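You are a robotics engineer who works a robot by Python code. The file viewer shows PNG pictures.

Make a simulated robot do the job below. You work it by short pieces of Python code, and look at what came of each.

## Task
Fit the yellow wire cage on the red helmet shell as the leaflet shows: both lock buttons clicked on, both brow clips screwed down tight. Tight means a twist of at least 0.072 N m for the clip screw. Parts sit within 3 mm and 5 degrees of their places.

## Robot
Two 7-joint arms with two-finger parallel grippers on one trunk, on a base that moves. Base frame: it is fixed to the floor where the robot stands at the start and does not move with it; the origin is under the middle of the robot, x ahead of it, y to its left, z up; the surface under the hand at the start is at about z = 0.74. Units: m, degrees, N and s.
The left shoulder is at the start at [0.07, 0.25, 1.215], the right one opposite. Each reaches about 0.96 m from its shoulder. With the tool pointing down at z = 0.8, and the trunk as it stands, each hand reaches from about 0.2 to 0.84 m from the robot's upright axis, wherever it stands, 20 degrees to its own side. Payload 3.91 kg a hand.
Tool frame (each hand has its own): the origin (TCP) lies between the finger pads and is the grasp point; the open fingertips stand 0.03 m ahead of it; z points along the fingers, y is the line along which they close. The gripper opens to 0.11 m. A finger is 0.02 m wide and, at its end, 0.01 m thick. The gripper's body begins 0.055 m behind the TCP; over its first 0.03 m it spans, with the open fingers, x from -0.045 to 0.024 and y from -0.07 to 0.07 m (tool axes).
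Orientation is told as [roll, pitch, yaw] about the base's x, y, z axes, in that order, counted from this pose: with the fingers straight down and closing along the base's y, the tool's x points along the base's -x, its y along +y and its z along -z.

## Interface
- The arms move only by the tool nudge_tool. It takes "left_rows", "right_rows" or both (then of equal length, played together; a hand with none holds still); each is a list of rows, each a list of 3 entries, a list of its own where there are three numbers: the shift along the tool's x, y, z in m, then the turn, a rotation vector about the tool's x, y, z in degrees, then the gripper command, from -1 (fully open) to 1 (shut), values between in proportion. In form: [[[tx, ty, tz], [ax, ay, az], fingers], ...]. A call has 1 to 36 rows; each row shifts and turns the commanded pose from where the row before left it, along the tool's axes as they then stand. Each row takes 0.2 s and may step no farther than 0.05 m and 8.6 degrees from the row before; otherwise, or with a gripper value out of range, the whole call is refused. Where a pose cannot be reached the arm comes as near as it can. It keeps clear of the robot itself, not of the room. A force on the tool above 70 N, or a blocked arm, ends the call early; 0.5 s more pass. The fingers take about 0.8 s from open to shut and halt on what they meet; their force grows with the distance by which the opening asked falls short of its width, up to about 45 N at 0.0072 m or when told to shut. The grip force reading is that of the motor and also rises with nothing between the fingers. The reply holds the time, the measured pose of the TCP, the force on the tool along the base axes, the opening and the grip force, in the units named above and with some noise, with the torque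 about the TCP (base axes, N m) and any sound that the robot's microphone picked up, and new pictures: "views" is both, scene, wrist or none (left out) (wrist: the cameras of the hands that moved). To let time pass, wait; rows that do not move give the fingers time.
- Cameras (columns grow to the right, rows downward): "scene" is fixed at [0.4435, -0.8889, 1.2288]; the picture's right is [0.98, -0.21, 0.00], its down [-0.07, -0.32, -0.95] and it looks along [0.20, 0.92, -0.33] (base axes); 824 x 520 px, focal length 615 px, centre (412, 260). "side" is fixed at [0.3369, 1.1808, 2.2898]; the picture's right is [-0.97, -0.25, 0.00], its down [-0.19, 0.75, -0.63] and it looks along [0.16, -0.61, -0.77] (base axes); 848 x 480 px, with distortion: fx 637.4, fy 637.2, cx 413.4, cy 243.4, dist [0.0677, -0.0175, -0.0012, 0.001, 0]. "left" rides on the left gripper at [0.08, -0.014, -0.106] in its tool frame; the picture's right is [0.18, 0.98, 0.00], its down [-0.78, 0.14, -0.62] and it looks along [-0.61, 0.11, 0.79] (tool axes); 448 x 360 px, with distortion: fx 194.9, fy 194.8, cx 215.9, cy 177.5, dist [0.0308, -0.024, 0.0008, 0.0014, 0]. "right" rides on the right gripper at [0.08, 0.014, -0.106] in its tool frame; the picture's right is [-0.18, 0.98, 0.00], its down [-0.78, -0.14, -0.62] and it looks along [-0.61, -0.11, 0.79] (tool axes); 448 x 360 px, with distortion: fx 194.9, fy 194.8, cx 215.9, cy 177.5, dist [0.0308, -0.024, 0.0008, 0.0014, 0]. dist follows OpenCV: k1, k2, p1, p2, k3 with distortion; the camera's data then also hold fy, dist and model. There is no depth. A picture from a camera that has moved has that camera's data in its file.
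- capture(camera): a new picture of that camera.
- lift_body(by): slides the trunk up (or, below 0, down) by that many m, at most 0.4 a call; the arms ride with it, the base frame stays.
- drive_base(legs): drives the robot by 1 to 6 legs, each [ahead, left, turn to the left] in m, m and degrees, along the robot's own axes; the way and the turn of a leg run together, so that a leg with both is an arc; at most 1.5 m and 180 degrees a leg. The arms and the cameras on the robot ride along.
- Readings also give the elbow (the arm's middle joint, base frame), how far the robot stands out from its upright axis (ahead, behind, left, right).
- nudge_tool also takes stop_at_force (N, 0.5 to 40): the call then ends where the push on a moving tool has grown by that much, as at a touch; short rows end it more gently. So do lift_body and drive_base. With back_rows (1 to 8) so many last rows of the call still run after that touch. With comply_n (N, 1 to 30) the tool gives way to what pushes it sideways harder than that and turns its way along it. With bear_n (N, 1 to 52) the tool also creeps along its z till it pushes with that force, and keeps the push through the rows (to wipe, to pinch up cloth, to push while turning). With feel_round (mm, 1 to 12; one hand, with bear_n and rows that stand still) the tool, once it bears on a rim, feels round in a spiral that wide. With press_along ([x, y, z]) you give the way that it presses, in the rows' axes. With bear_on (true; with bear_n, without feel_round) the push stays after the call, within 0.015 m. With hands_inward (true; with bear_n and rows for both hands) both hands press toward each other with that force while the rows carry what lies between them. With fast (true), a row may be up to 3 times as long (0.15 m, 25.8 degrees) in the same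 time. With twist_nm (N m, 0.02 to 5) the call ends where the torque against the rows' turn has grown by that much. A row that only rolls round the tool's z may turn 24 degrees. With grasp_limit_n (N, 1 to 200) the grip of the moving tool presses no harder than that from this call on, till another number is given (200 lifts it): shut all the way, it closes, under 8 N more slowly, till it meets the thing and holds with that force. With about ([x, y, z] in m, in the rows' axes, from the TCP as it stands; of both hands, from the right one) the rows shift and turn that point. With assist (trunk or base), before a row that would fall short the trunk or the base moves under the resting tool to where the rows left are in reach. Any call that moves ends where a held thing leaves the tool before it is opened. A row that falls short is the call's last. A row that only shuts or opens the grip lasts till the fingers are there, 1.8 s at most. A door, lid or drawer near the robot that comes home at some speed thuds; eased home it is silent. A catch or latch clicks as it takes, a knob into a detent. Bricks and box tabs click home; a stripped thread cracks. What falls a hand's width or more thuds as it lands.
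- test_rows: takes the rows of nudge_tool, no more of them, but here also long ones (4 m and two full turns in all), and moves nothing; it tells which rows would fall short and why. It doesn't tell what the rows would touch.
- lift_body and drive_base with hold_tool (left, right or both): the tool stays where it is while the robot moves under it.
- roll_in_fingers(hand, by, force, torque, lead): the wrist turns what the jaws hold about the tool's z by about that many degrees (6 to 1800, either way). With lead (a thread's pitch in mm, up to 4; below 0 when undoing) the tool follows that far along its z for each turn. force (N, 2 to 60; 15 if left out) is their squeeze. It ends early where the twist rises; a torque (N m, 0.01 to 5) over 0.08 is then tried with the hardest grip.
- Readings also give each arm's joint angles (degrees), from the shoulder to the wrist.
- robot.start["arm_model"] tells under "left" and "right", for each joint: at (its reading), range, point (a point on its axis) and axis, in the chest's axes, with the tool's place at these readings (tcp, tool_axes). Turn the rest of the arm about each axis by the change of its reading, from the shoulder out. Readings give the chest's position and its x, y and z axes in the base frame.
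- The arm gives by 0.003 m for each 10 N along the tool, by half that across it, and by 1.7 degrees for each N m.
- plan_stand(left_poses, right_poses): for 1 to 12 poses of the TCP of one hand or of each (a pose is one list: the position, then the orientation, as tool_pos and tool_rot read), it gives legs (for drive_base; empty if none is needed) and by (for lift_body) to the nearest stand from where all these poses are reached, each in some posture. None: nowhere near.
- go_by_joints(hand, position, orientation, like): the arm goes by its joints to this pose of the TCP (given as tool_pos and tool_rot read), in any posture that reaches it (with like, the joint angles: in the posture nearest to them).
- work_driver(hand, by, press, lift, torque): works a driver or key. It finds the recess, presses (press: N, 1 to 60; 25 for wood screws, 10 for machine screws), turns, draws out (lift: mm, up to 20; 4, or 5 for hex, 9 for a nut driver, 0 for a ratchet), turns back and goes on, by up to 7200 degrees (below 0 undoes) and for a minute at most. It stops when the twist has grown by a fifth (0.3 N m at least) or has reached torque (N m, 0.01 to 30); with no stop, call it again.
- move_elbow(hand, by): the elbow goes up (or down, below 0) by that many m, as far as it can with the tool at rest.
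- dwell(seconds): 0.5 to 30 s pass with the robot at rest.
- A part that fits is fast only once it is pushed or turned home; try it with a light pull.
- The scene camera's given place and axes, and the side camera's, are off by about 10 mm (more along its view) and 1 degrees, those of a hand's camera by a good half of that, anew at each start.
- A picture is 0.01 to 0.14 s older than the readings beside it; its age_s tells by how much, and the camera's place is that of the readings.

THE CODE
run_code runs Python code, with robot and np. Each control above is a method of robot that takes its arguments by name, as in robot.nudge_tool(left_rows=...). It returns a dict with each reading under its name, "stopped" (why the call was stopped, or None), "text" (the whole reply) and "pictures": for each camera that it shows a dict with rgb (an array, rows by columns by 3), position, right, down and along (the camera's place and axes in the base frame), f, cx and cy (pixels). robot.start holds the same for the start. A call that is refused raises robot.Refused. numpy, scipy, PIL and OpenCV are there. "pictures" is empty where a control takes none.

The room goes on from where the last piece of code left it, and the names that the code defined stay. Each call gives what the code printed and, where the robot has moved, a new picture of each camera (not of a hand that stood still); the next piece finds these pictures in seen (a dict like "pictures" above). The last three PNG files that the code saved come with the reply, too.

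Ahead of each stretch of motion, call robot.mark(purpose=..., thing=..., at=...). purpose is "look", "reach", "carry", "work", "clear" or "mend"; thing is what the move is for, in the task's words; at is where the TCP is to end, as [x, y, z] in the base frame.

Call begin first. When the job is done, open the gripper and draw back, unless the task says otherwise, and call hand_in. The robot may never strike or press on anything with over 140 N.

Request:
begin()

```text
The code runs in /workdir/runs/start0.
clock: 0.0
left_tool_pos: [0.5635, 0.0983, 1.1688]
left_tool_rot: [0.1, 0.2, -0.1]
left_force: [0.5, 0.7, 0.2]
left_ft_torque: [0.01, -0.02, 0.0]
left_finger_gap: 0.1101
left_grip_force: 0.0
left_joint angles: [88.9, 27.1, -66.5, 98.7, -87.5, 112.8, -108.1]
left_elbow: [0.4363, 0.4171, 1.214]
right_tool_pos: [0.4213, -0.3967, 1.1179]
right_tool_rot: [0.0, 0.0, 0.1]
right_force: [0.3, -0.1, 0.2]
right_ft_torque: [-0.02, -0.01, 0.02]
right_finger_gap: 0.1098
right_grip_force: 0.1
right_joint angles: [51.4, 73.3, -29.0, 125.8, -84.8, 115.0, -132.1]
right_elbow: [0.1756, -0.6292, 1.1515]
trunk travel left (down, up): [-0.65, 0.29]
robot x, y, heading: [0.0007, -0.0009, 0.2]
stands out: [0.614, 0.29, 0.494, 0.715]
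chest position: [0.005, -0.0015, 1.2152]
chest axes: [[1.0, 0.0, -0.0035], [0.0, 1.0, 0.0011], [0.0035, -0.0011, 1.0]]
at 0 s; pictures: scene, right, left, side
```

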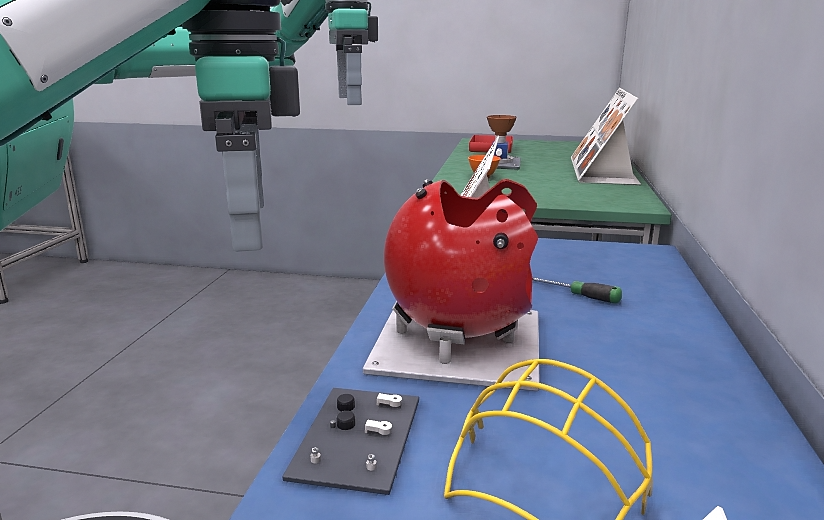

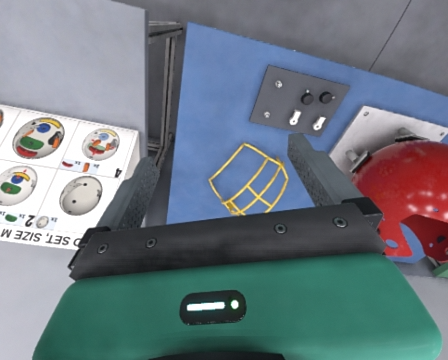

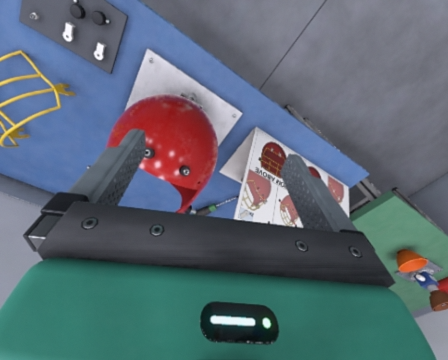

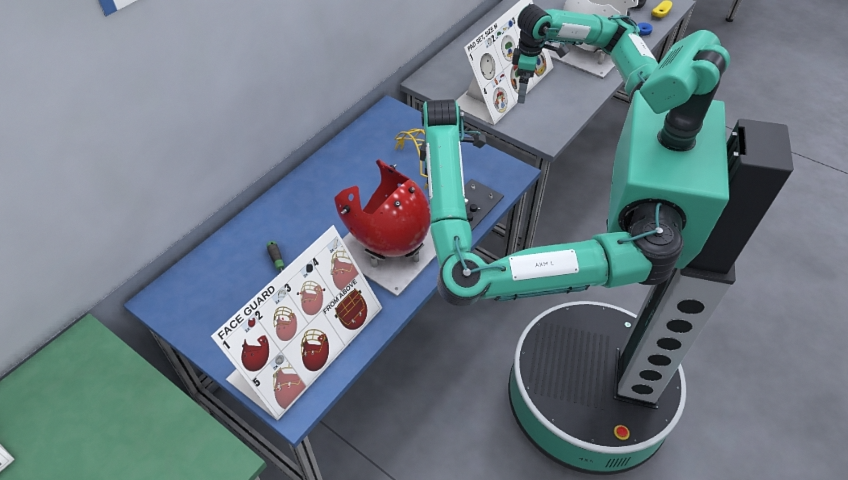

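```python
import cv2, os, json
from PIL import Image
print(os.getcwd(), os.listdir('.'))
print(robot.start.keys())
P0=robot.start['pictures']
for k,v in P0.items():
    print(k,{a:(b if a!='rgb' else b.shape) for a,b in v.items()})
def crop(p,box,s,name):
    im=Image.fromarray(p['rgb'] if isinstance(p,dict) else p).crop(box)
    im=im.resize((int(im.width*s),int(im.height*s)),Image.LANCZOS); im.save(name)
crop(P0['side'],(200,215,400,430),5,'a.png')
crop(P0['scene'],(270,320,690,520),3,'b.png')
crop(P0['scene'],(360,110,640,390),4,'c.png')
print(robot.start['arm_model'])
```

```text
/workdir/runs/start0 ['now.json', '.link', '.new', '.mark', '.shown', 'printed.txt', 'pics']
dict_keys(['stopped', 'text', 'clock', 'left_tool_pos', 'left_tool_rot', 'left_force', 'left_ft_torque', 'left_finger_gap', 'left_grip_force', 'left_joint angles', 'left_elbow', 'right_tool_pos', 'right_tool_rot', 'right_force', 'right_ft_torque', 'right_finger_gap', 'right_grip_force', 'right_joint angles', 'right_elbow', 'trunk travel left (down, up)', 'robot x, y, heading', 'stands out', 'chest position', 'chest axes', 'pictures', 'arm_model'])
scene {'position': array([ 0.4435, -0.8889,  1.2288]), 'right': array([ 0.9777, -0.2102,  0.    ]), 'down': array([-0.0684, -0.3182, -0.9456]), 'along': array([ 0.1987,  0.9245, -0.3254]), 'f': 615.0, 'cx': 412.0, 'cy': 260.0, 'age_s': 0.022, 'rgb': (520, 824, 3)}
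right {'position': array([ 0.3407, -0.3815,  1.223 ]), 'right': array([0.1753, 0.9846, 0.0016]), 'down': array([ 0.7763, -0.1392,  0.6148]), 'along': array([ 0.6054, -0.1065, -0.7888]), 'f': 194.9, 'cx': 215.9, 'cy': 177.5, 'fy': 194.8, 'dist': array([ 0.0308, -0.024 ,  0.0008,  0.0014,  0.    ]), 'model': 'radial', 'age_s': 0.027, 'rgb': (360, 448, 3)}
left {'position': array([0.4842, 0.0818, 1.2753]), 'right': array([-0.1794,  0.9838,  0.0021]), 'down': array([0.7764, 0.1403, 0.6144]), 'along': array([ 0.6042,  0.1118, -0.789 ]), 'f': 194.9, 'cx': 215.9, 'cy': 177.5, 'fy': 194.8, 'dist': array([ 0.0308, -0.024 ,  0.0008,  0.0014,  0.    ]), 'model': 'radial', 'age_s': 0.04, 'rgb': (360, 448, 3)}
side {'position': array([0.3369, 1.1808, 2.2898]), 'right': array([-0.9682, -0.25  ,  0.    ]), 'down': array([-0.1937,  0.75  , -0.6324]), 'along': array([ 0.1581, -0.6123, -0.7746]), 'f': 637.4, 'cx': 413.4, 'cy': 243.4, 'fy': 637.2, 'dist': array([ 0.0677, -0.0175, -0.0012,  0.001 ,  0.    ]), 'model': 'radial', 'age_s': 0.031, 'rgb': (480, 848, 3)}
{'left': {'at': [88.93, 27.06, -66.48, 98.71, -87.49, 112.85, -108.07], 'range': [[-66.0, 170.0], [-23.0, 147.0], [-147.0, 147.0], [2.0, 144.0], [-164.0, 164.0], [-115.0, 115.0], [-172.0, 172.0]], 'point': [[0.0657, 0.1758, 0.0004], [0.0657, 0.2514, 0.0003], [0.1726, 0.306, -0.0014], [0.4304, 0.417, 0.0025], [0.4828, 0.3199, 0.0497], [0.5541, 0.0996, 0.1481], [0.5545, 0.0995, 0.0931]], 'axis': [[0.0, -1.0, 0.0011], [0.0152, 0.0011, 0.9999], [-0.8904, -0.455, 0.0141], [0.1675, -0.3563, -0.9192], [-0.2835, 0.8756, -0.3911], [0.9506, 0.3102, 0.0054], [-0.0061, 0.0012, 1.0]], 'slides': [False, False, False, False, False, False, False], 'tcp': [0.5553, 0.0994, -0.0419], 'tool_axes': [[-1.0, 0.0, -0.0061], [0.0, 1.0, -0.0012], [0.0061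, -0.0012, -1.0]]}, 'right': {'at': [51.38, 73.32, -29.03, 125.79, -84.79, 114.97, -132.08], 'range': [[-66.0, 170.0], [-23.0, 147.0], [-147.0, 147.0], [2.0, 144.0], [-164.0, 164.0], [-115.0, 115.0], [-172.0, 172.0]], 'point': [[0.0657, -0.173, 0.0008], [0.0657, -0.2486, 0.0008], [0.0927, -0.3636, -0.0204], [0.1738, -0.6291, -0.0621], [0.2597, -0.5632, -0.0101], [0.4118, -0.3937, 0.0968], [0.4122, -0.3938, 0.0418]], 'axis': [[0.0, -1.0, 0.0011], [-0.6215, -0.0009, -0.7834], [0.2248, -0.9581, -0.1773], [-0.3545, -0.2499, 0.901], [0.6047, 0.6737, 0.4248], [-0.7424, 0.6699, -0.0056], [0.0061, -0.0016, -1.0]], 'slides': [False, False, False, False, False, False, False], 'tcp': [0.413, -0.394, -0.0932], 'tool_axes': [[-1.0, -0.0004, -0.0061], [-0.0004, 1.0, -0.0016], [0.0061, -0.0016, -1.0]]}}
at 0 s; pictures: a.png, b.png, c.png
```

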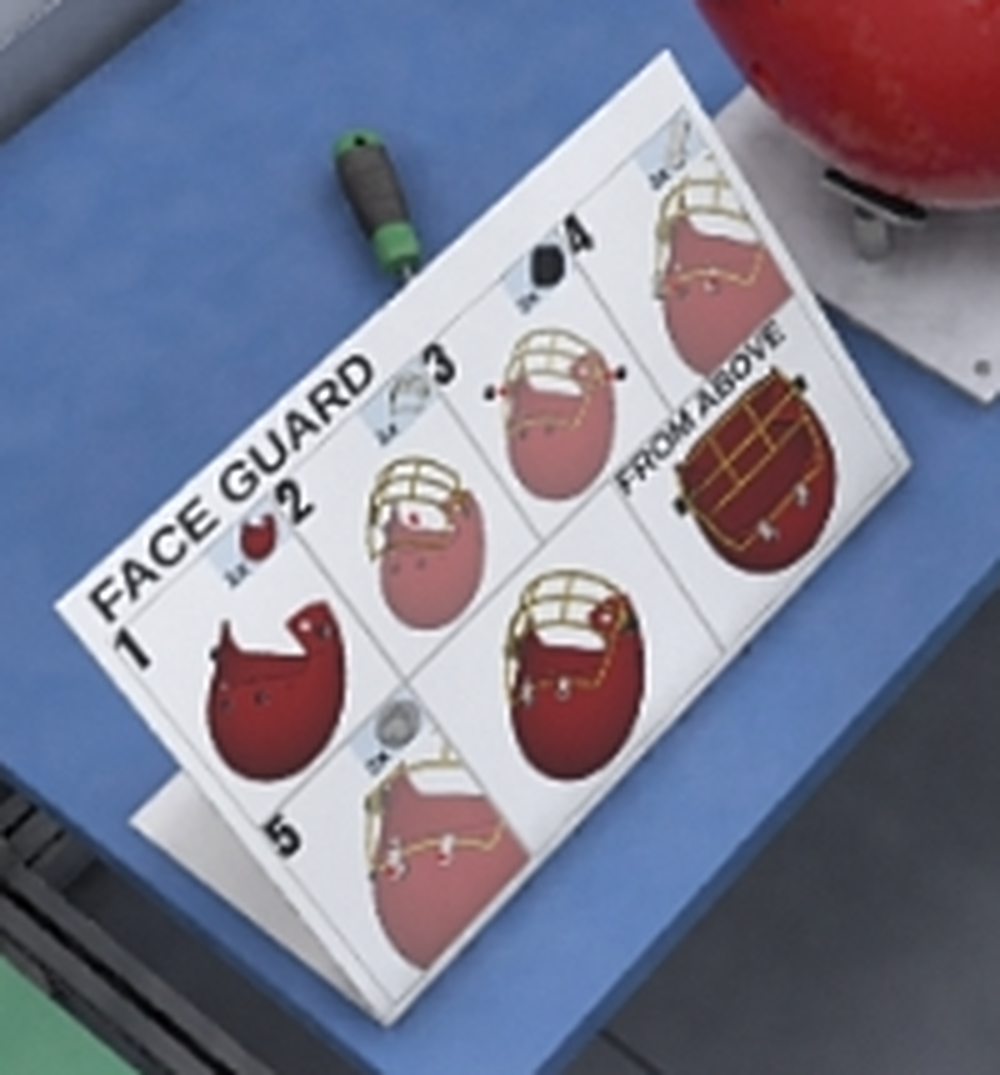

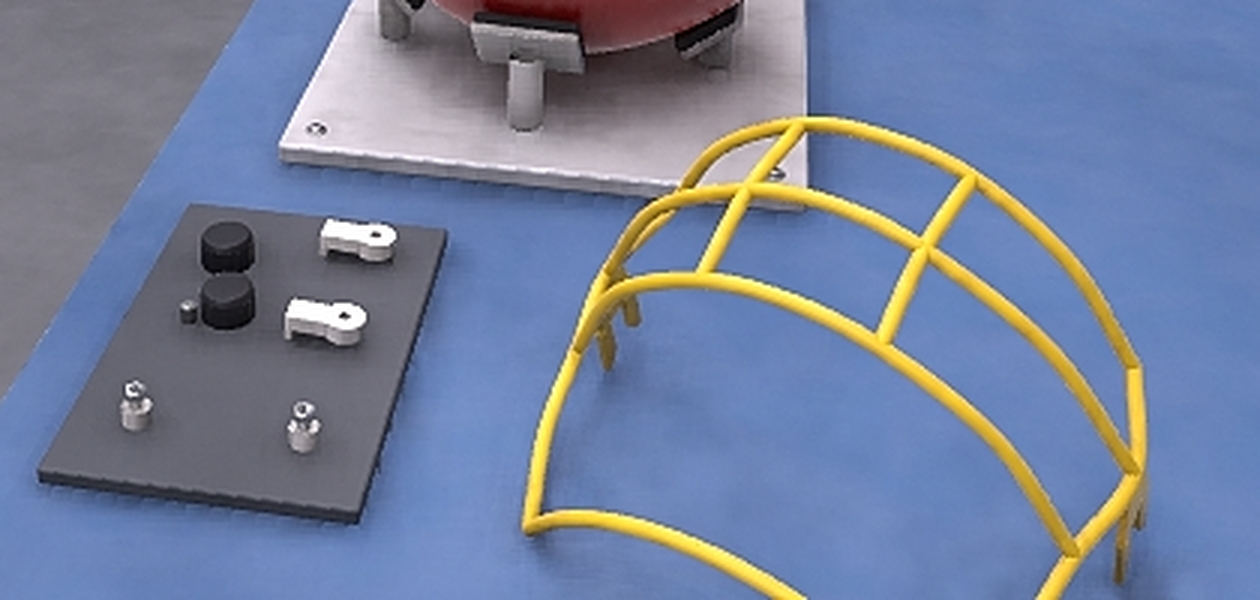

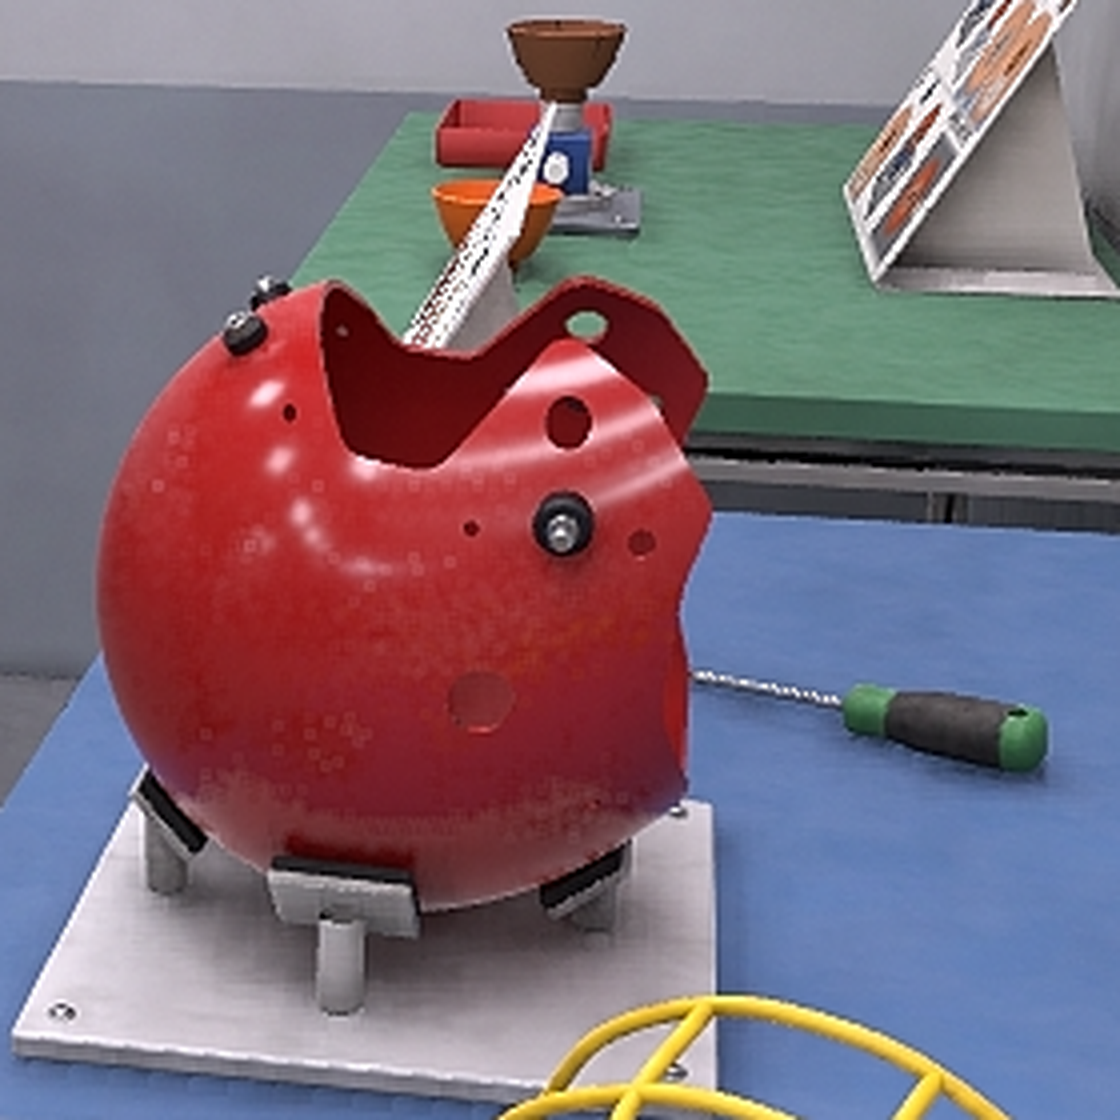

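```python
def avg(cam,n=8):
    ims=[]
    for i in range(n):
        r=robot.capture(camera=cam); p=r['pictures'][cam]; ims.append(p['rgb'].astype(np.float32))
    p=dict(p); p['rgb']=np.clip(np.mean(ims,0)+.5,0,255).astype(np.uint8); return p
A0={c:avg(c) for c in ['scene','side','left','right']}
crop(A0['left'],(0,0,360,240),4,'a.png')
crop(A0['right'],(180,20,448,280),5,'b.png')
crop(A0['side'],(320,110,520,310),6,'c.png')
```

```text
at 0 s; pictures: a.png, b.png, c.png
```

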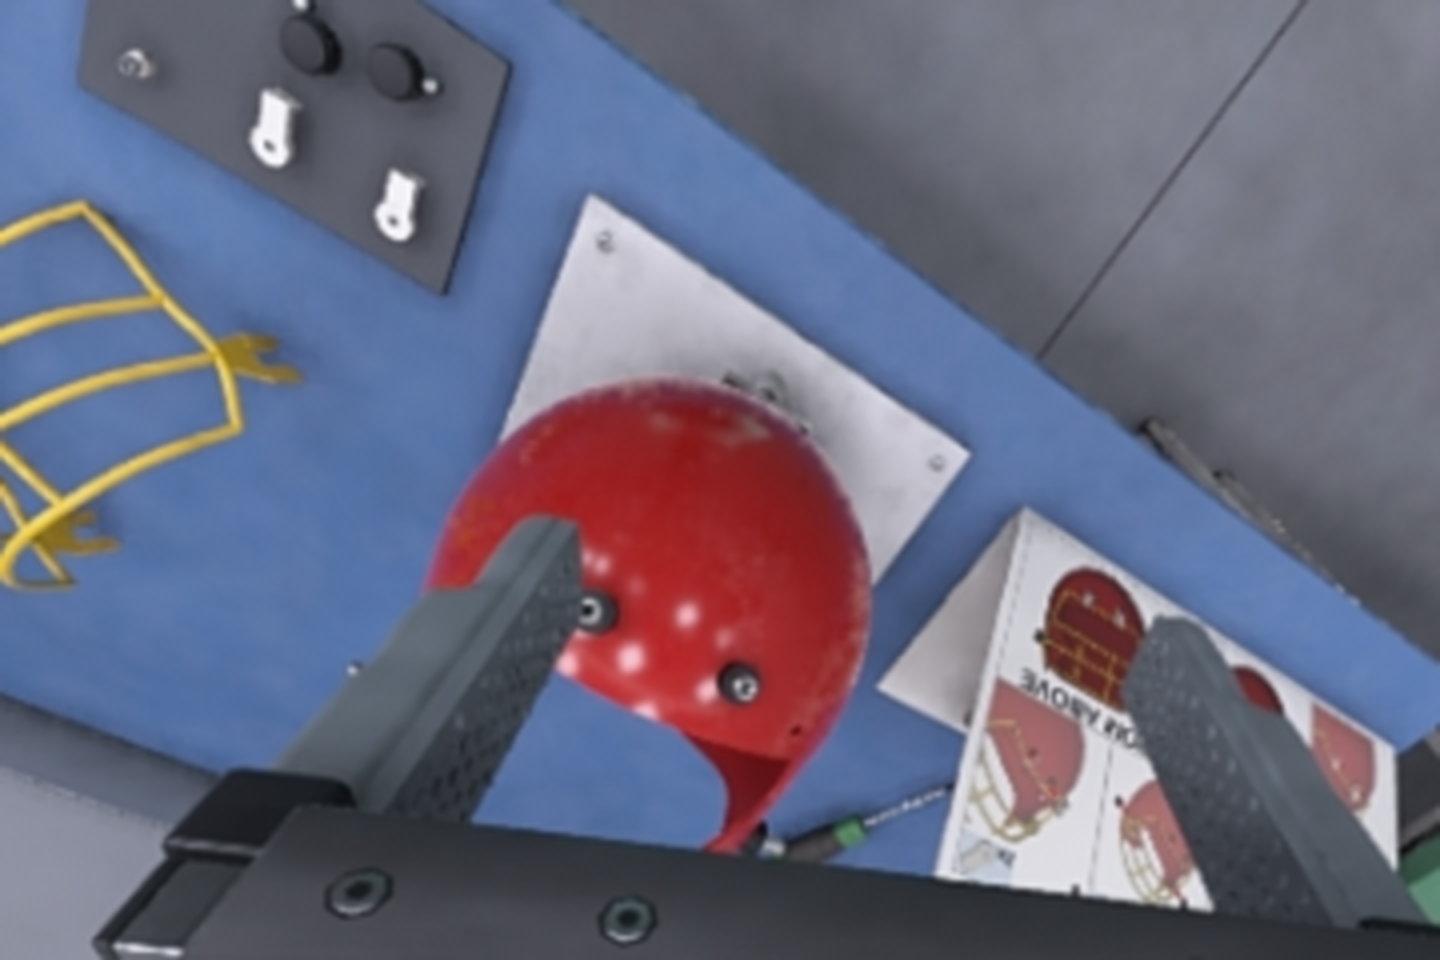

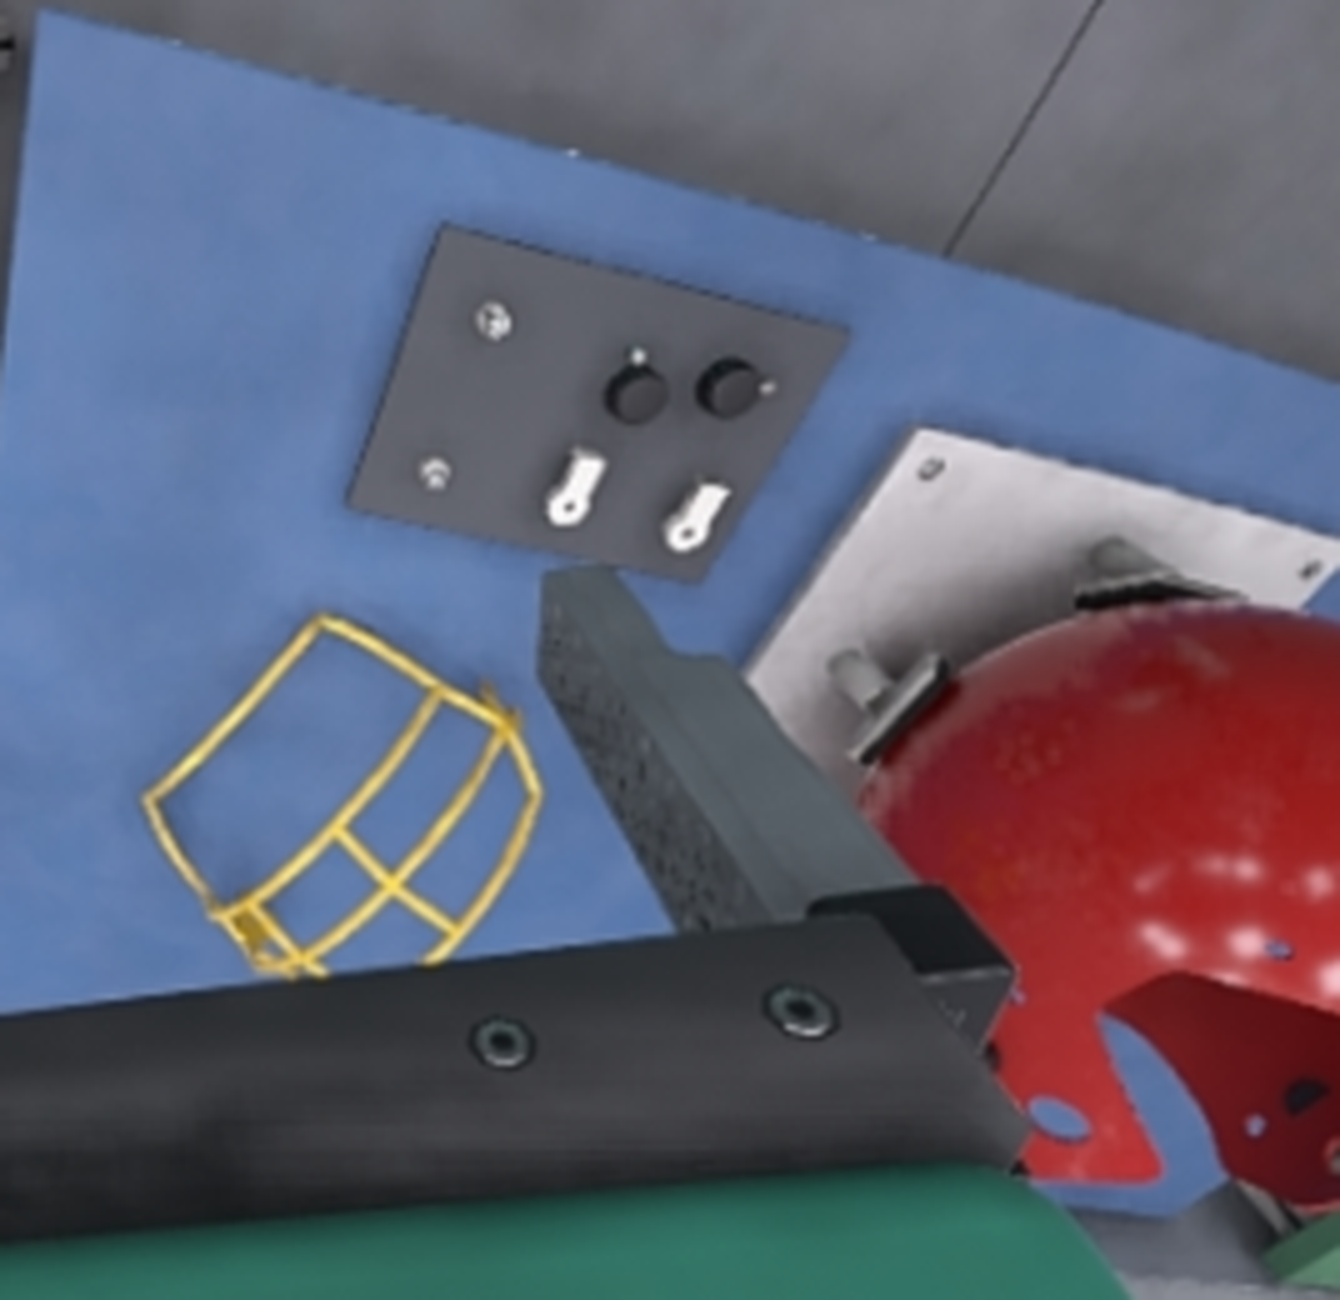

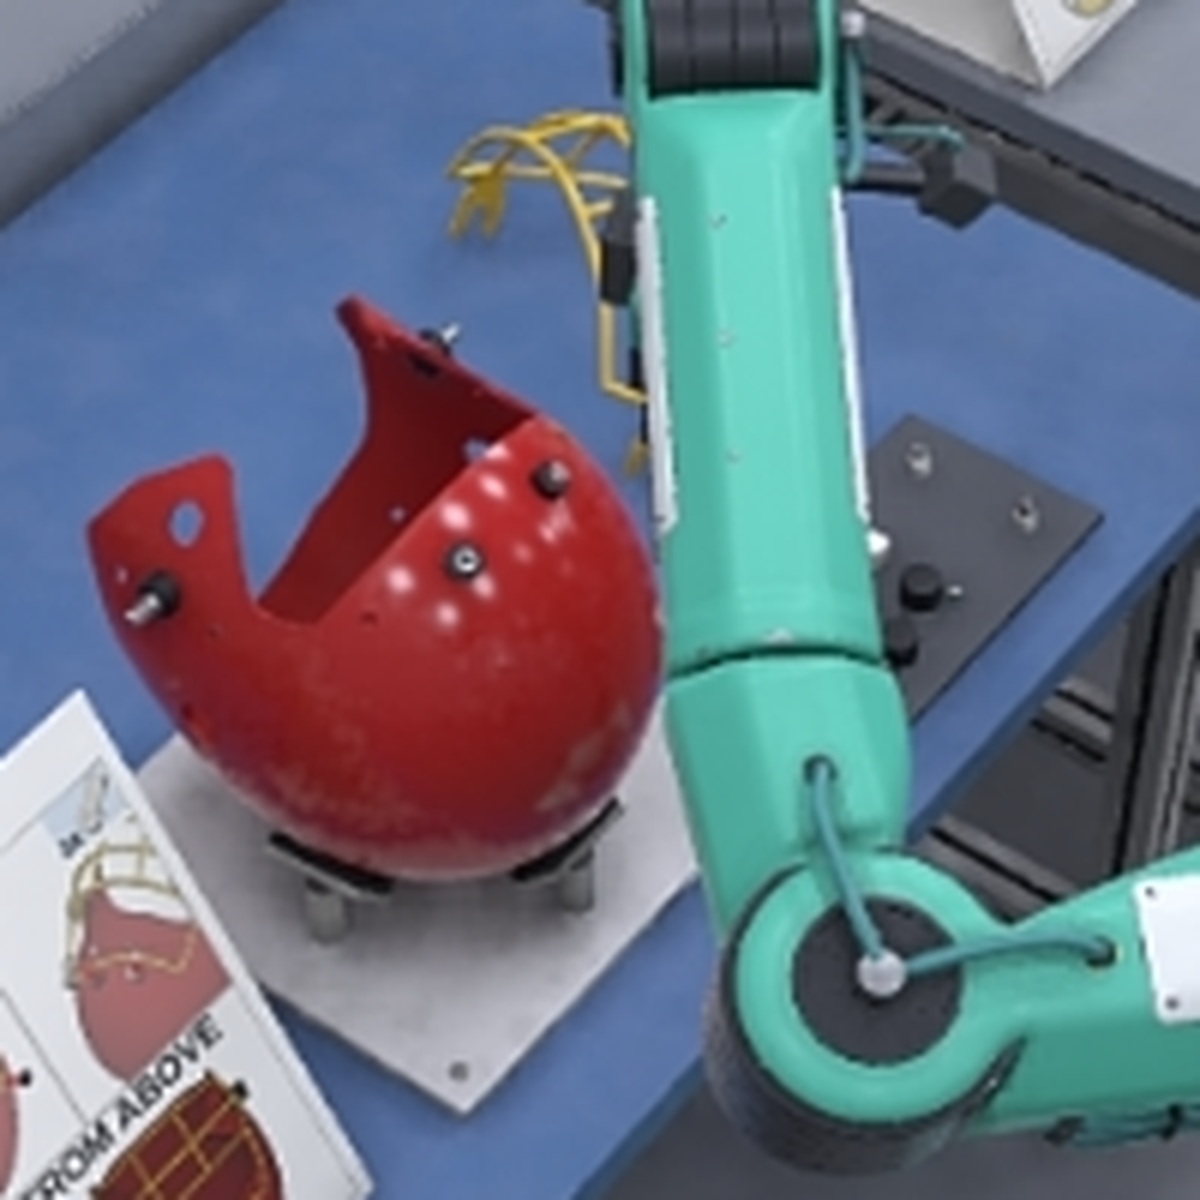

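```python
src=np.float32([[200+55/5,215+605/5],[200+667/5,215+50/5],[200+911/5,215+463/5],[200+388/5,215+1025/5]])-0.5
dst=np.float32([[0,0],[1500,0],[1500,1000],[0,1000]])
H=cv2.getPerspectiveTransform(src,dst)
Image.fromarray(cv2.warpPerspective(A0['side']['rgb'],H,(1500,1000),flags=cv2.INTER_LANCZOS4)).save('a.png')
crop(A0['scene'],(290,380,420,490),10,'b.png')
crop(A0['scene'],(400,165,550,265),9,'c.png')
```

```text
at 0 s; pictures: a.png, b.png, c.png
```

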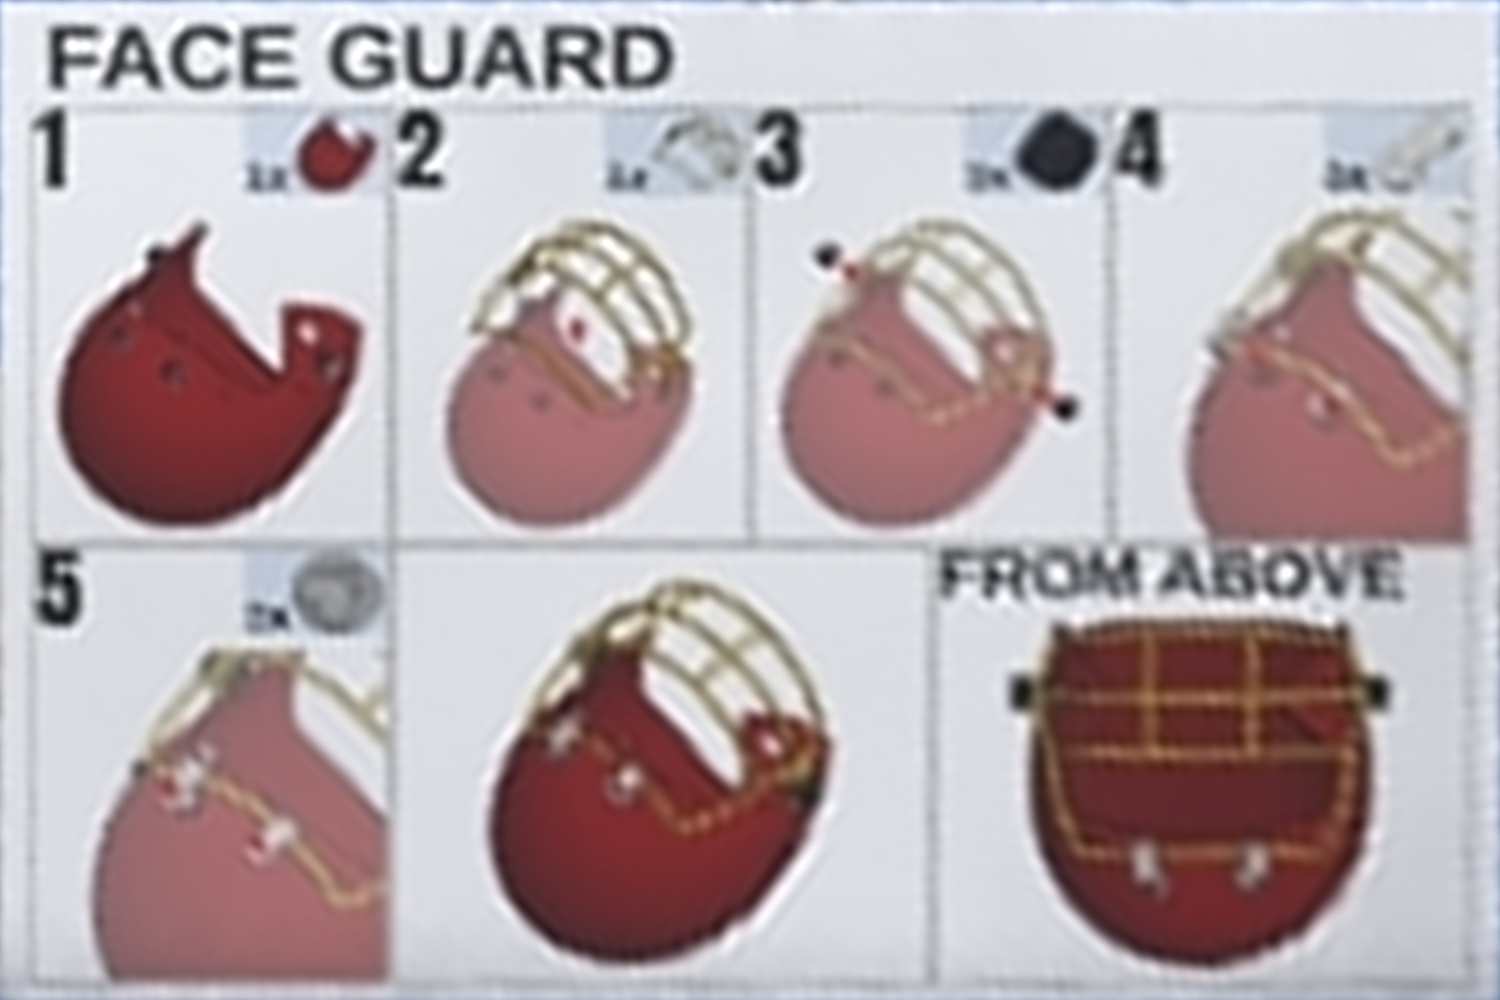

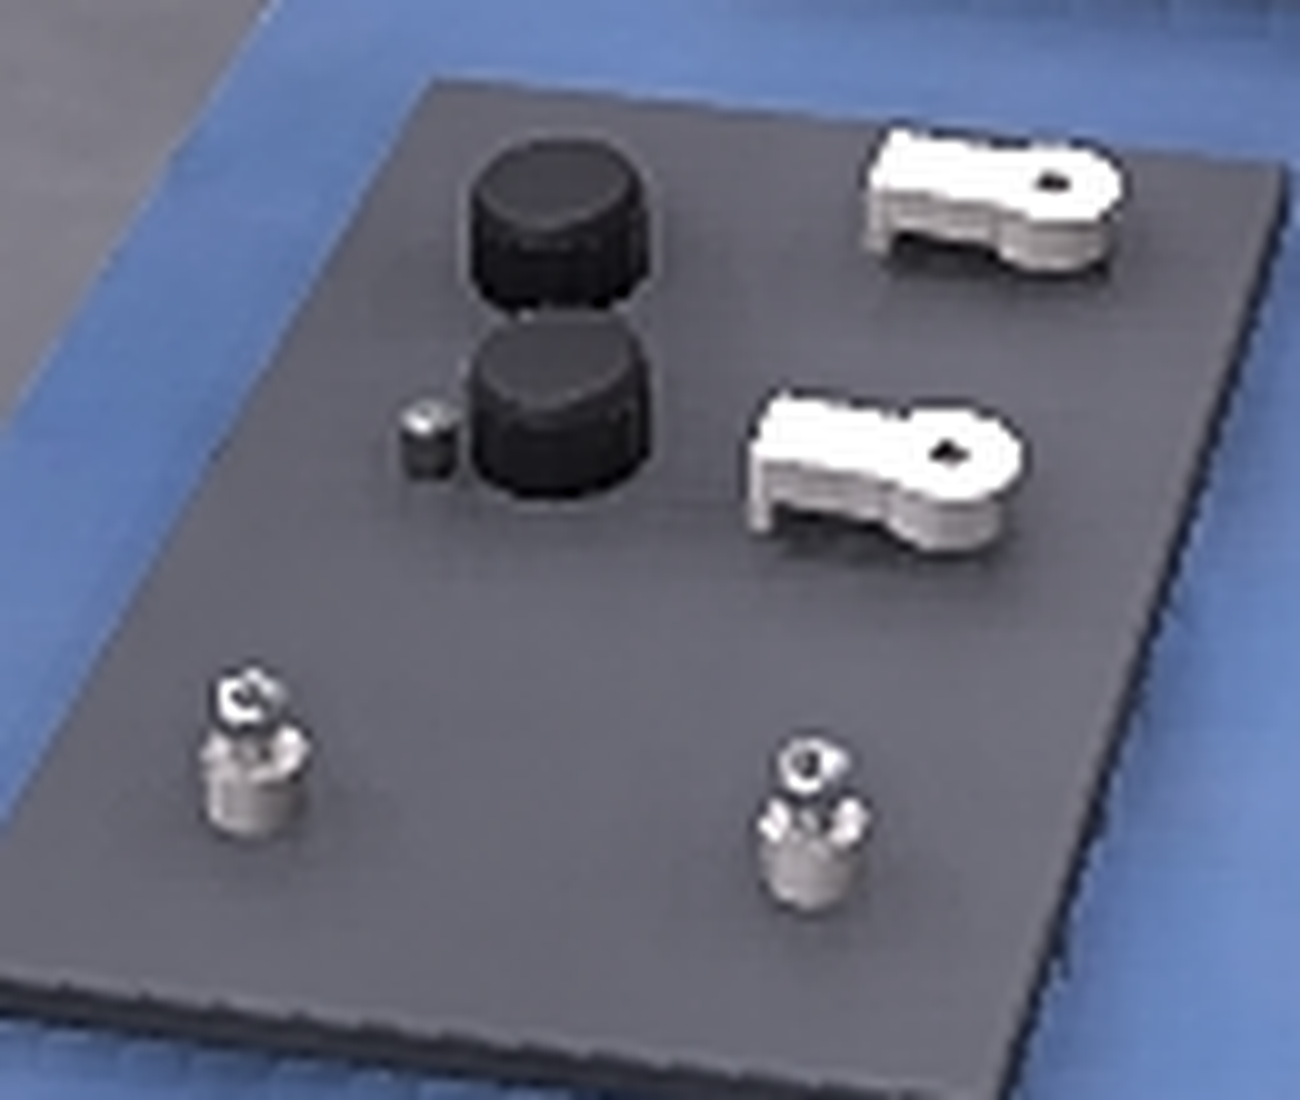

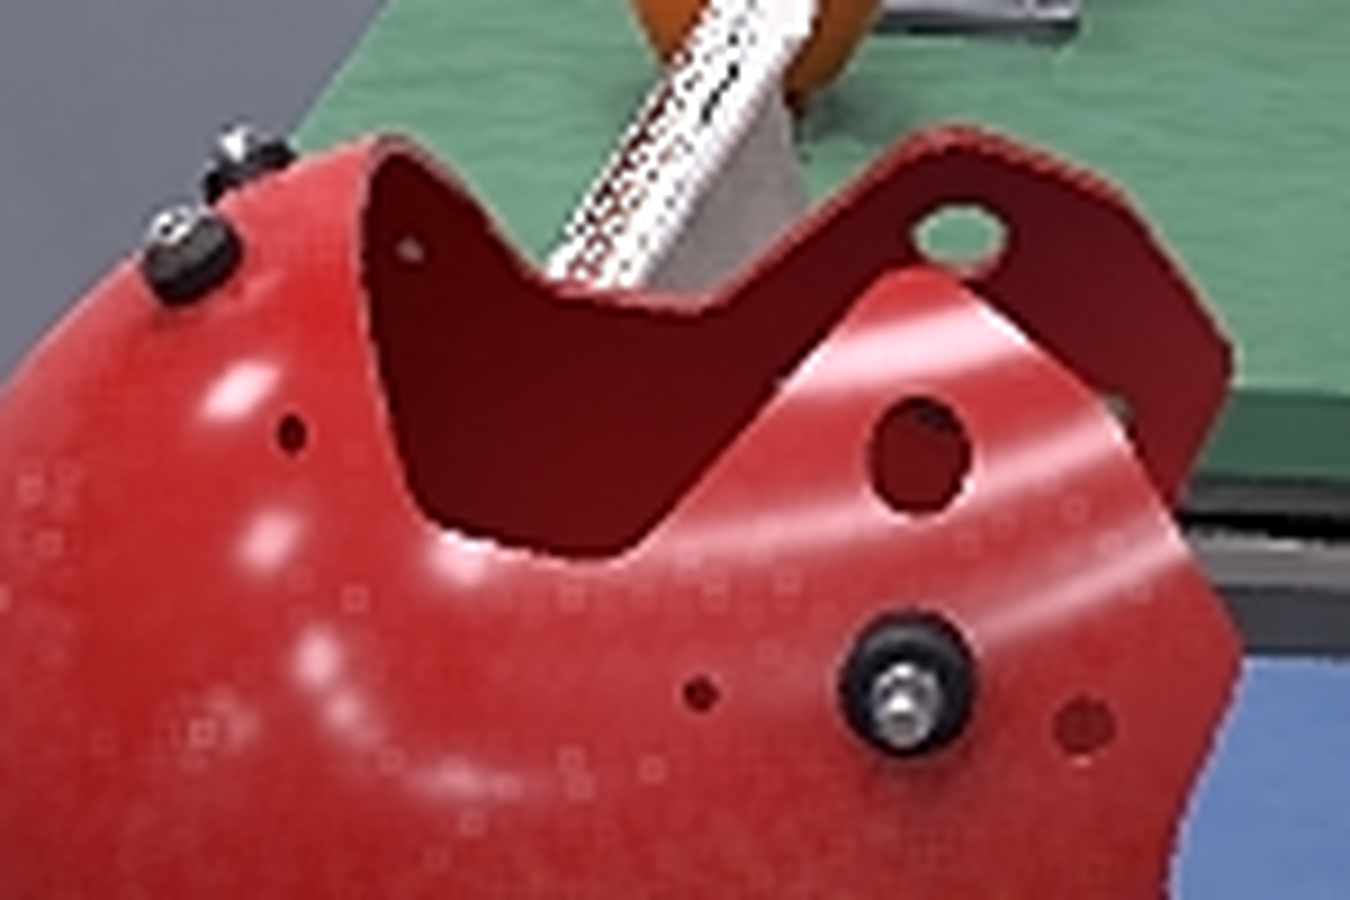

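```python
from scipy.spatial.transform import Rotation as Rot
from scipy.optimize import least_squares
from PIL import ImageDraw
np.set_printoptions(precision=4,suppress=True,linewidth=160)
def camRt(p):
    R=np.array([p['right'],p['down'],p['along']]).T
    U,_,V=np.linalg.svd(R); return U@V,np.array(p['position'],float)
def Kd(p):
    return np.array([[p['f'],0,p['cx']],[0,p.get('fy',p['f']),p['cy']],[0,0,1.]]),np.array(p.get('dist',np.zeros(5)),float)
CORR={c:np.zeros(6) for c in ['scene','side','left','right']}
def campose(p,c=None):
    R,t=camRt(p)
    if c is None: c=CORR[p['name']]
    return R@Rot.from_rotvec(c[:3]).as_matrix(), t+R@c[3:6]
def proj(p,X,c=None):
    R,t=campose(p,c); K,d=Kd(p)
    Y=(np.atleast_2d(X)-t)@R
    x=Y[:,0]/Y[:,2]; y=Y[:,1]/Y[:,2]; r2=x*x+y*y
    f=1+d[0]*r2+d[1]*r2*r2+d[4]*r2**3
    xd=x*f+2*d[2]*x*y+d[3]*(r2+2*x*x); yd=y*f+d[2]*(r2+2*y*y)+2*d[3]*x*y
    o=np.stack([K[0,0]*xd+K[0,2],K[1,1]*yd+K[1,2]],1)
    return o if np.ndim(X)>1 else o[0]
def ray(p,uv,c=None):
    R,t=campose(p,c); K,d=Kd(p)
    n=cv2.undistortPointsIter(np.array([[uv]],float),K,d,None,None,(3,50,1e-10))[0,0]
    v=R@np.array([n[0],n[1],1]); return t,v/np.linalg.norm(v)
def onz(p,uv,z):
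    t,v=ray(p,uv); return t+v*(z-t[2])/v[2]
def tri(obs):
    A=np.zeros((3,3));b=np.zeros(3)
    for p,uv in obs:
        t,v=ray(p,uv); M=np.eye(3)-np.outer(v,v); A+=M;b+=M@t
    X=np.linalg.solve(A,b)
    r=least_squares(lambda X:np.concatenate([proj(p,X)-np.array(uv) for p,uv in obs]),X)
    return r.x,r.fun
for c in A0: A0[c]['name']=c
# continuous pixel coords: pixel i covers [i,i+1] -> assume cx in same convention minus? keep OFFS
def Z(box,s): return lambda x,y:(box[0]+x/s,box[1]+y/s)
def zoom(p,box,s,name,pts=None,lines=None,step=10,gam=1.0,ret=False):
    rgb=p['rgb'] if gam==1 else (255*(p['rgb']/255.)**gam).astype(np.uint8)
    im=Image.fromarray(rgb).crop(box); im=im.resize((int(im.width*s),int(im.height*s)),Image.BICUBIC)
    d=ImageDraw.Draw(im)
    for x in range((box[0]//step+1)*step,box[2],step):
        d.line([((x-box[0])*s,0),((x-box[0])*s,6)],fill=(0,255,0)); d.text(((x-box[0])*s+2,6),str(x),fill=(0,255,0))
    for y in range((box[1]//step+1)*step,box[3],step):
        d.line([(0,(y-box[1])*s),(6,(y-box[1])*s)],fill=(0,255,0)); d.text((8,(y-box[1])*s-4),str(y),fill=(0,255,0))
    if pts is not None:
        for q in pts:
            x,y=(q[0]-box[0])*s,(q[1]-box[1])*s
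            d.line([(x-5,y),(x+5,y)],fill=(0,255,255)); d.line([(x,y-5),(x,y+5)],fill=(0,255,255))
    if lines is not None:
        for L in lines:
            d.line([((q[0]-box[0])*s,(q[1]-box[1])*s) for q in L],fill=(255,0,255))
    if name: im.save(name)
    return im
zs=Z((290,380),10); zs3=Z((270,320),3); zs4=Z((360,110),4); zs9=Z((400,165),9); zl=Z((0,0),4); zr=Z((180,20),5); zd=Z((320,110),6)
OBS={
'tray_far_right':dict(scene=zs(1287,168),left=zl(443,292),right=zr(700,582)),
'tray_far_left':dict(scene=zs(432,78),left=zl(511,65),right=zr(851,331)),
'tray_near_left':dict(scene=zs3(38,470),right=zr(443,224),side=zd(1105,516)),
'tray_near_right':dict(scene=zs3(358,510),right=zr(349,503),left=zl(78,80),side=zd(909,413)),
'plate_nl':dict(scene=zs4(14,1036),left=zl(591,195),right=zr(918,428)),
'plate_fl':dict(left=zl(970,455),side=zd(462,1112)),
'pscrew_nl':dict(scene=zs4(62,1012),left=zl(605,241),right=zr(930,468)),
'pscrew_fl':dict(left=zl(936,462),right=zr(1310,570),side=zd(459,1071)),
'clipA_hole':dict(scene=zs(948,452),left=zl(270,146),right=zr(569,507)),
'clipB_hole':dict(scene=zs(1052,182),left=zl(393,220),right=zr(688,533)),
'screwA':dict(scene=zs(248,695),right=zr(491,318),side=zd(1025,505)),
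'screwB':dict(scene=zs(810,765),right=zr(432,472),left=zl(130,64),side=zd(920,452)),
'pinA':dict(scene=zs(430,415),right=zr(638,355),left=zl(302,3),side=zd(956,591)),
'postR':dict(scene=zs9(172,222),left=zl(590,610),side=zd(556,477)),
'postL':dict(scene=zs9(236,143),left=zl(741,686),side=zd(465,561)),
'studR_tip':dict(scene=zs9(902,718),left=zl(353,667),side=zd(456,328)),
'studL_tip':dict(left=zl(778,849),side=zd(132,614)),
'cageCornerL':dict(scene=zs3(531,524),left=zl(82,207),right=zr(322,622)),
'cageX_L':dict(scene=zs3(747,190),right=zr(393,884)),
'cageT_L':dict(scene=zs3(703,277),right=zr(340,828)),
'cageB_L':dict(scene=zs3(799,123),right=zr(457,935),left=zl(63,508)),
}
for k,o in OBS.items():
    X,r=tri([(A0[c],uv) for c,uv in o.items()]); print(k,X,np.round(r,1))
```

```text
tray_far_right [ 0.6144 -0.1477  0.7597] [ 1.3  1.5 -1.5 -1.2  3.8  0.4]
tray_far_left [ 0.5001 -0.1     0.7592] [ 2.7  2.4 -1.9 -1.8  4.6  0. ]
tray_near_left [ 0.4211 -0.2886  0.7677] [-0.6 -0.3 -0.8 -1.  -3.5 -0.2]
tray_near_right [ 0.5384 -0.3284  0.7604] [ 0.4  0.2  1.3  0.5 -2.8 -2.  -3.8  3.8]
plate_nl [ 0.5494 -0.061   0.7627] [ 2.3  2.5 -2.  -1.6  4.6  0.4]
plate_fl [0.6462 0.1825 0.7773] [ 0.3 -0.9 -1.  -0.5]
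pscrew_nl [ 0.5691 -0.0528  0.7665] [ 2.2  2.4 -1.9 -1.7  4.5  0.6]
pscrew_fl [0.6591 0.1559 0.7608] [-2.9 -1.8  1.6  0.3 -2.2  1.4]
clipA_hole [ 0.554  -0.2216  0.7711] [ 2.   1.1 -1.2 -2.   3.5 -0.2]
clipB_hole [ 0.5784 -0.1636  0.7719] [ 1.9  1.4 -1.4 -1.8  3.8  0.2]
screwA [ 0.4589 -0.2711  0.7854] [-1.1  0.2  0.2  0.6 -2.  -0.4]
screwB [ 0.5253 -0.2867  0.7756] [ 1.2  1.   3.4  0.7 -3.3 -3.1 -3.9  3.5]
pinA [ 0.4896 -0.1973  0.7695] [ 1.7  1.2  3.4 -0.1 -3.3 -3.  -4.6  3.2]
postR [0.6467 0.0081 1.0266] [-0.5 -0.7 -1.3 -0.2 -1.7  2.5]
postL [0.6714 0.0657 1.0272] [-0.5 -0.5 -1.1  0.1 -0.9  1.7]
studR_tip [ 0.7335 -0.1198  0.9723] [-0.2 -0.7 -2.5 -0.3 -2.6  4.4]
studL_tip [0.8188 0.0928 0.9804] [-0.9  1.1  0.8  1.6]
cageCornerL [ 0.602  -0.3443  0.7559] [ 1.2  0.2 -0.6 -1.8  2.  -0.3]
cageX_L [ 0.6811 -0.3366  0.8832] [-0.4  0.4  0.3  1.1]
cageT_L [ 0.6576 -0.3577  0.8634] [-0.3  0.3  0.2  0.8]
cageB_L [ 0.7185 -0.3001  0.8867] [ 1.3  0.6  3.3  0.8 -0.9 -2.4]
at 0 s; pictures: none, as the robot has not moved
```

```python
ALL={k:[(A0[c],np.array(uv)-0.5) for c,uv in o.items()] for k,o in OBS.items()}
SIG={'scene':(np.radians(.7),.006,.010),'side':(np.radians(.7),.006,.010),'left':(np.radians(.4),.003,.004),'right':(np.radians(.4),.003,.004)}
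CN=['scene','side','left','right']
def bundle(ALL,extra=None,sp=0.35,verbose=True):
    names=list(ALL); X0=np.array([tri(ALL[k])[0] for k in names])
    def res(x):
        C={c:x[6*i:6*i+6] for i,c in enumerate(CN)}; X=dict(zip(names,x[24:].reshape(-1,3))); r=[]
        for k in names:
            for o in ALL[k]:
                p,uv=o[:2]; r.append((proj(p,X[k],C[p['name']])-uv)/sp)
        for c in CN:
            a,b,d=SIG[c]; r.append(C[c]/np.array([a,a,a,b,b,d]))
        if extra: r.append(np.array(extra(X,C)).ravel())
        return np.concatenate(r)
    s=least_squares(res,np.concatenate([CORR[c] for c in CN]+[X0.ravel()]),loss='soft_l1',f_scale=2,x_scale=0.01)
    for i,c in enumerate(CN): CORR[c]=s.x[6*i:6*i+6]
    cov=np.linalg.pinv(s.jac.T@s.jac); sd=np.sqrt(np.diag(cov))
    X=dict(zip(names,s.x[24:].reshape(-1,3)))
    if verbose:
        for i,c in enumerate(CN): print(c,np.degrees(CORR[c][:3]).round(2),(CORR[c][3:]*1000).round(1))
        for j,k in enumerate(names): print(k,X[k],(sd[24+3*j:27+3*j]*1000).round(1),np.concatenate([proj(o[0],X[k])-o[1] for o in ALL[k]]).round(1))
    return X
def extra(X,C):
    z=[X[k][2] for k in ['tray_far_right','tray_far_left','tray_near_left','tray_near_right']]
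    return [(a-np.mean(z))/.0003 for a in z]+[(X['plate_nl'][2]-X['plate_fl'][2])/.0003,(X['pscrew_nl'][2]-X['pscrew_fl'][2])/.0003,(X['screwA'][2]-X['screwB'][2])/.0003,(X['clipA_hole'][2]-X['clipB_hole'][2])/.0003]
XW=bundle(ALL,extra)
```

```text
scene [-1.16  0.47 -0.  ] [ 2.1 -1.4 -7.7]
side [-0.68 -0.54  0.11] [ 3.2 -1.8  0.5]
left [-0.14  0.03  0.29] [ 0.9 -1.6  3.3]
right [ 0.18 -0.08  0.17] [ 0.4  1.3 -1.6]
tray_far_right [ 0.6208 -0.1495  0.7414] [3.2 2.6 4. ] [-0.3 -0.  -0.1  0.4 -0.1  0. ]
tray_far_left [ 0.503  -0.0991  0.7414] [3.1 2.5 4. ] [ 0.1 -0.  -0.1 -0.   0.1 -0.1]
tray_near_left [ 0.4252 -0.2817  0.7413] [3.  2.6 4. ] [ 0.1 -0.1 -0.1 -0.5 -0.3 -0.2]
tray_near_right [ 0.5435 -0.3315  0.7415] [3.1 2.7 4. ] [-0.6  0.1 -0.5  0.5  0.4  0.6  0.1  0.1]
plate_nl [ 0.554  -0.0592  0.7442] [3.1 2.5 4. ] [-0.  -0.1 -0.1  0.1  0.1 -0. ]
plate_fl [0.6592 0.1886 0.7443] [3.7 3.1 4. ] [-0.2 -0.1 -0.1  0.3]
pscrew_nl [ 0.5744 -0.0506  0.7475] [3.2 2.5 4. ] [-0.   0.   0.1 -0.1 -0.1  0.1]
pscrew_fl [0.6668 0.1667 0.7474] [3.6 3.  4. ] [-0.1 -0.1  0.1  0.  -0.1 -0.1]
clipA_hole [ 0.5584 -0.2251  0.7544] [3.1 2.6 3.9] [ 0.2 -0.1  0.1 -0.1 -0.2 -0.3]
clipB_hole [ 0.5836 -0.1656  0.7544] [3.1 2.6 3.9] [ 0.  -0.1  0.1  0.  -0.2 -0.1]
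screwA [ 0.465  -0.2625  0.7581] [3.  2.7 3.9] [-0.   0.6  1.1  0.6  0.5  0.1]
screwB [ 0.5299 -0.2889  0.7579] [3.  2.7 3.9] [-0.   0.   1.1  0.7 -0.3 -0.3  0.  -0.2]
pinA [ 0.4932 -0.1974  0.7508] [3.  2.5 3.9] [-0.  -0.  -0.1 -0.  -0.1 -0.2 -0.6  0.2]
postR [0.6565 0.0067 1.0085] [3.  2.5 3.1] [-0.1  0.2  0.2  0.2  0.2 -0.4]
postL [0.683  0.0671 1.0078] [3.1 2.6 3.2] [ 0.2  0.   0.2 -0.1  0.2 -0.2]
studR_tip [ 0.7435 -0.1234  0.956 ] [3.2 2.6 3.3] [-0.1  0.  -0.2  0.1 -0.1  0.4]
studL_tip [0.8378 0.0947 0.957 ] [3.8 3.  3.6] [-0.1  0.1  0.1  0.1]
cageCornerL [ 0.6075 -0.3511  0.7399] [3.2 2.9 4. ] [ 0.  -0.1  0.1  0.1 -0.6 -0.3]
cageX_L [ 0.6925 -0.3363  0.866 ] [3.2 2.9 3.5] [ 0. -0. -0. -0.]
cageT_L [ 0.668  -0.3583  0.8459] [3.2 2.9 3.6] [ 0.  -0.  -0.  -0.1]
cageB_L [ 0.7259 -0.3065  0.8741] [3.3 2.8 3.5] [ 0.3 -0.2  0.2 -0.1  0.  -0.7]
at 0 s; pictures: none, as the robot has not moved
```

```python
zoom(A0['scene'],(430,345,670,520),6,'a.png')
zoom(A0['left'],(0,35,90,160),10,'b.png')
zoom(A0['right'],(200,135,300,225),12,'c.png')
```

```text
at 0 s; pictures: a.png, b.png, c.png
```

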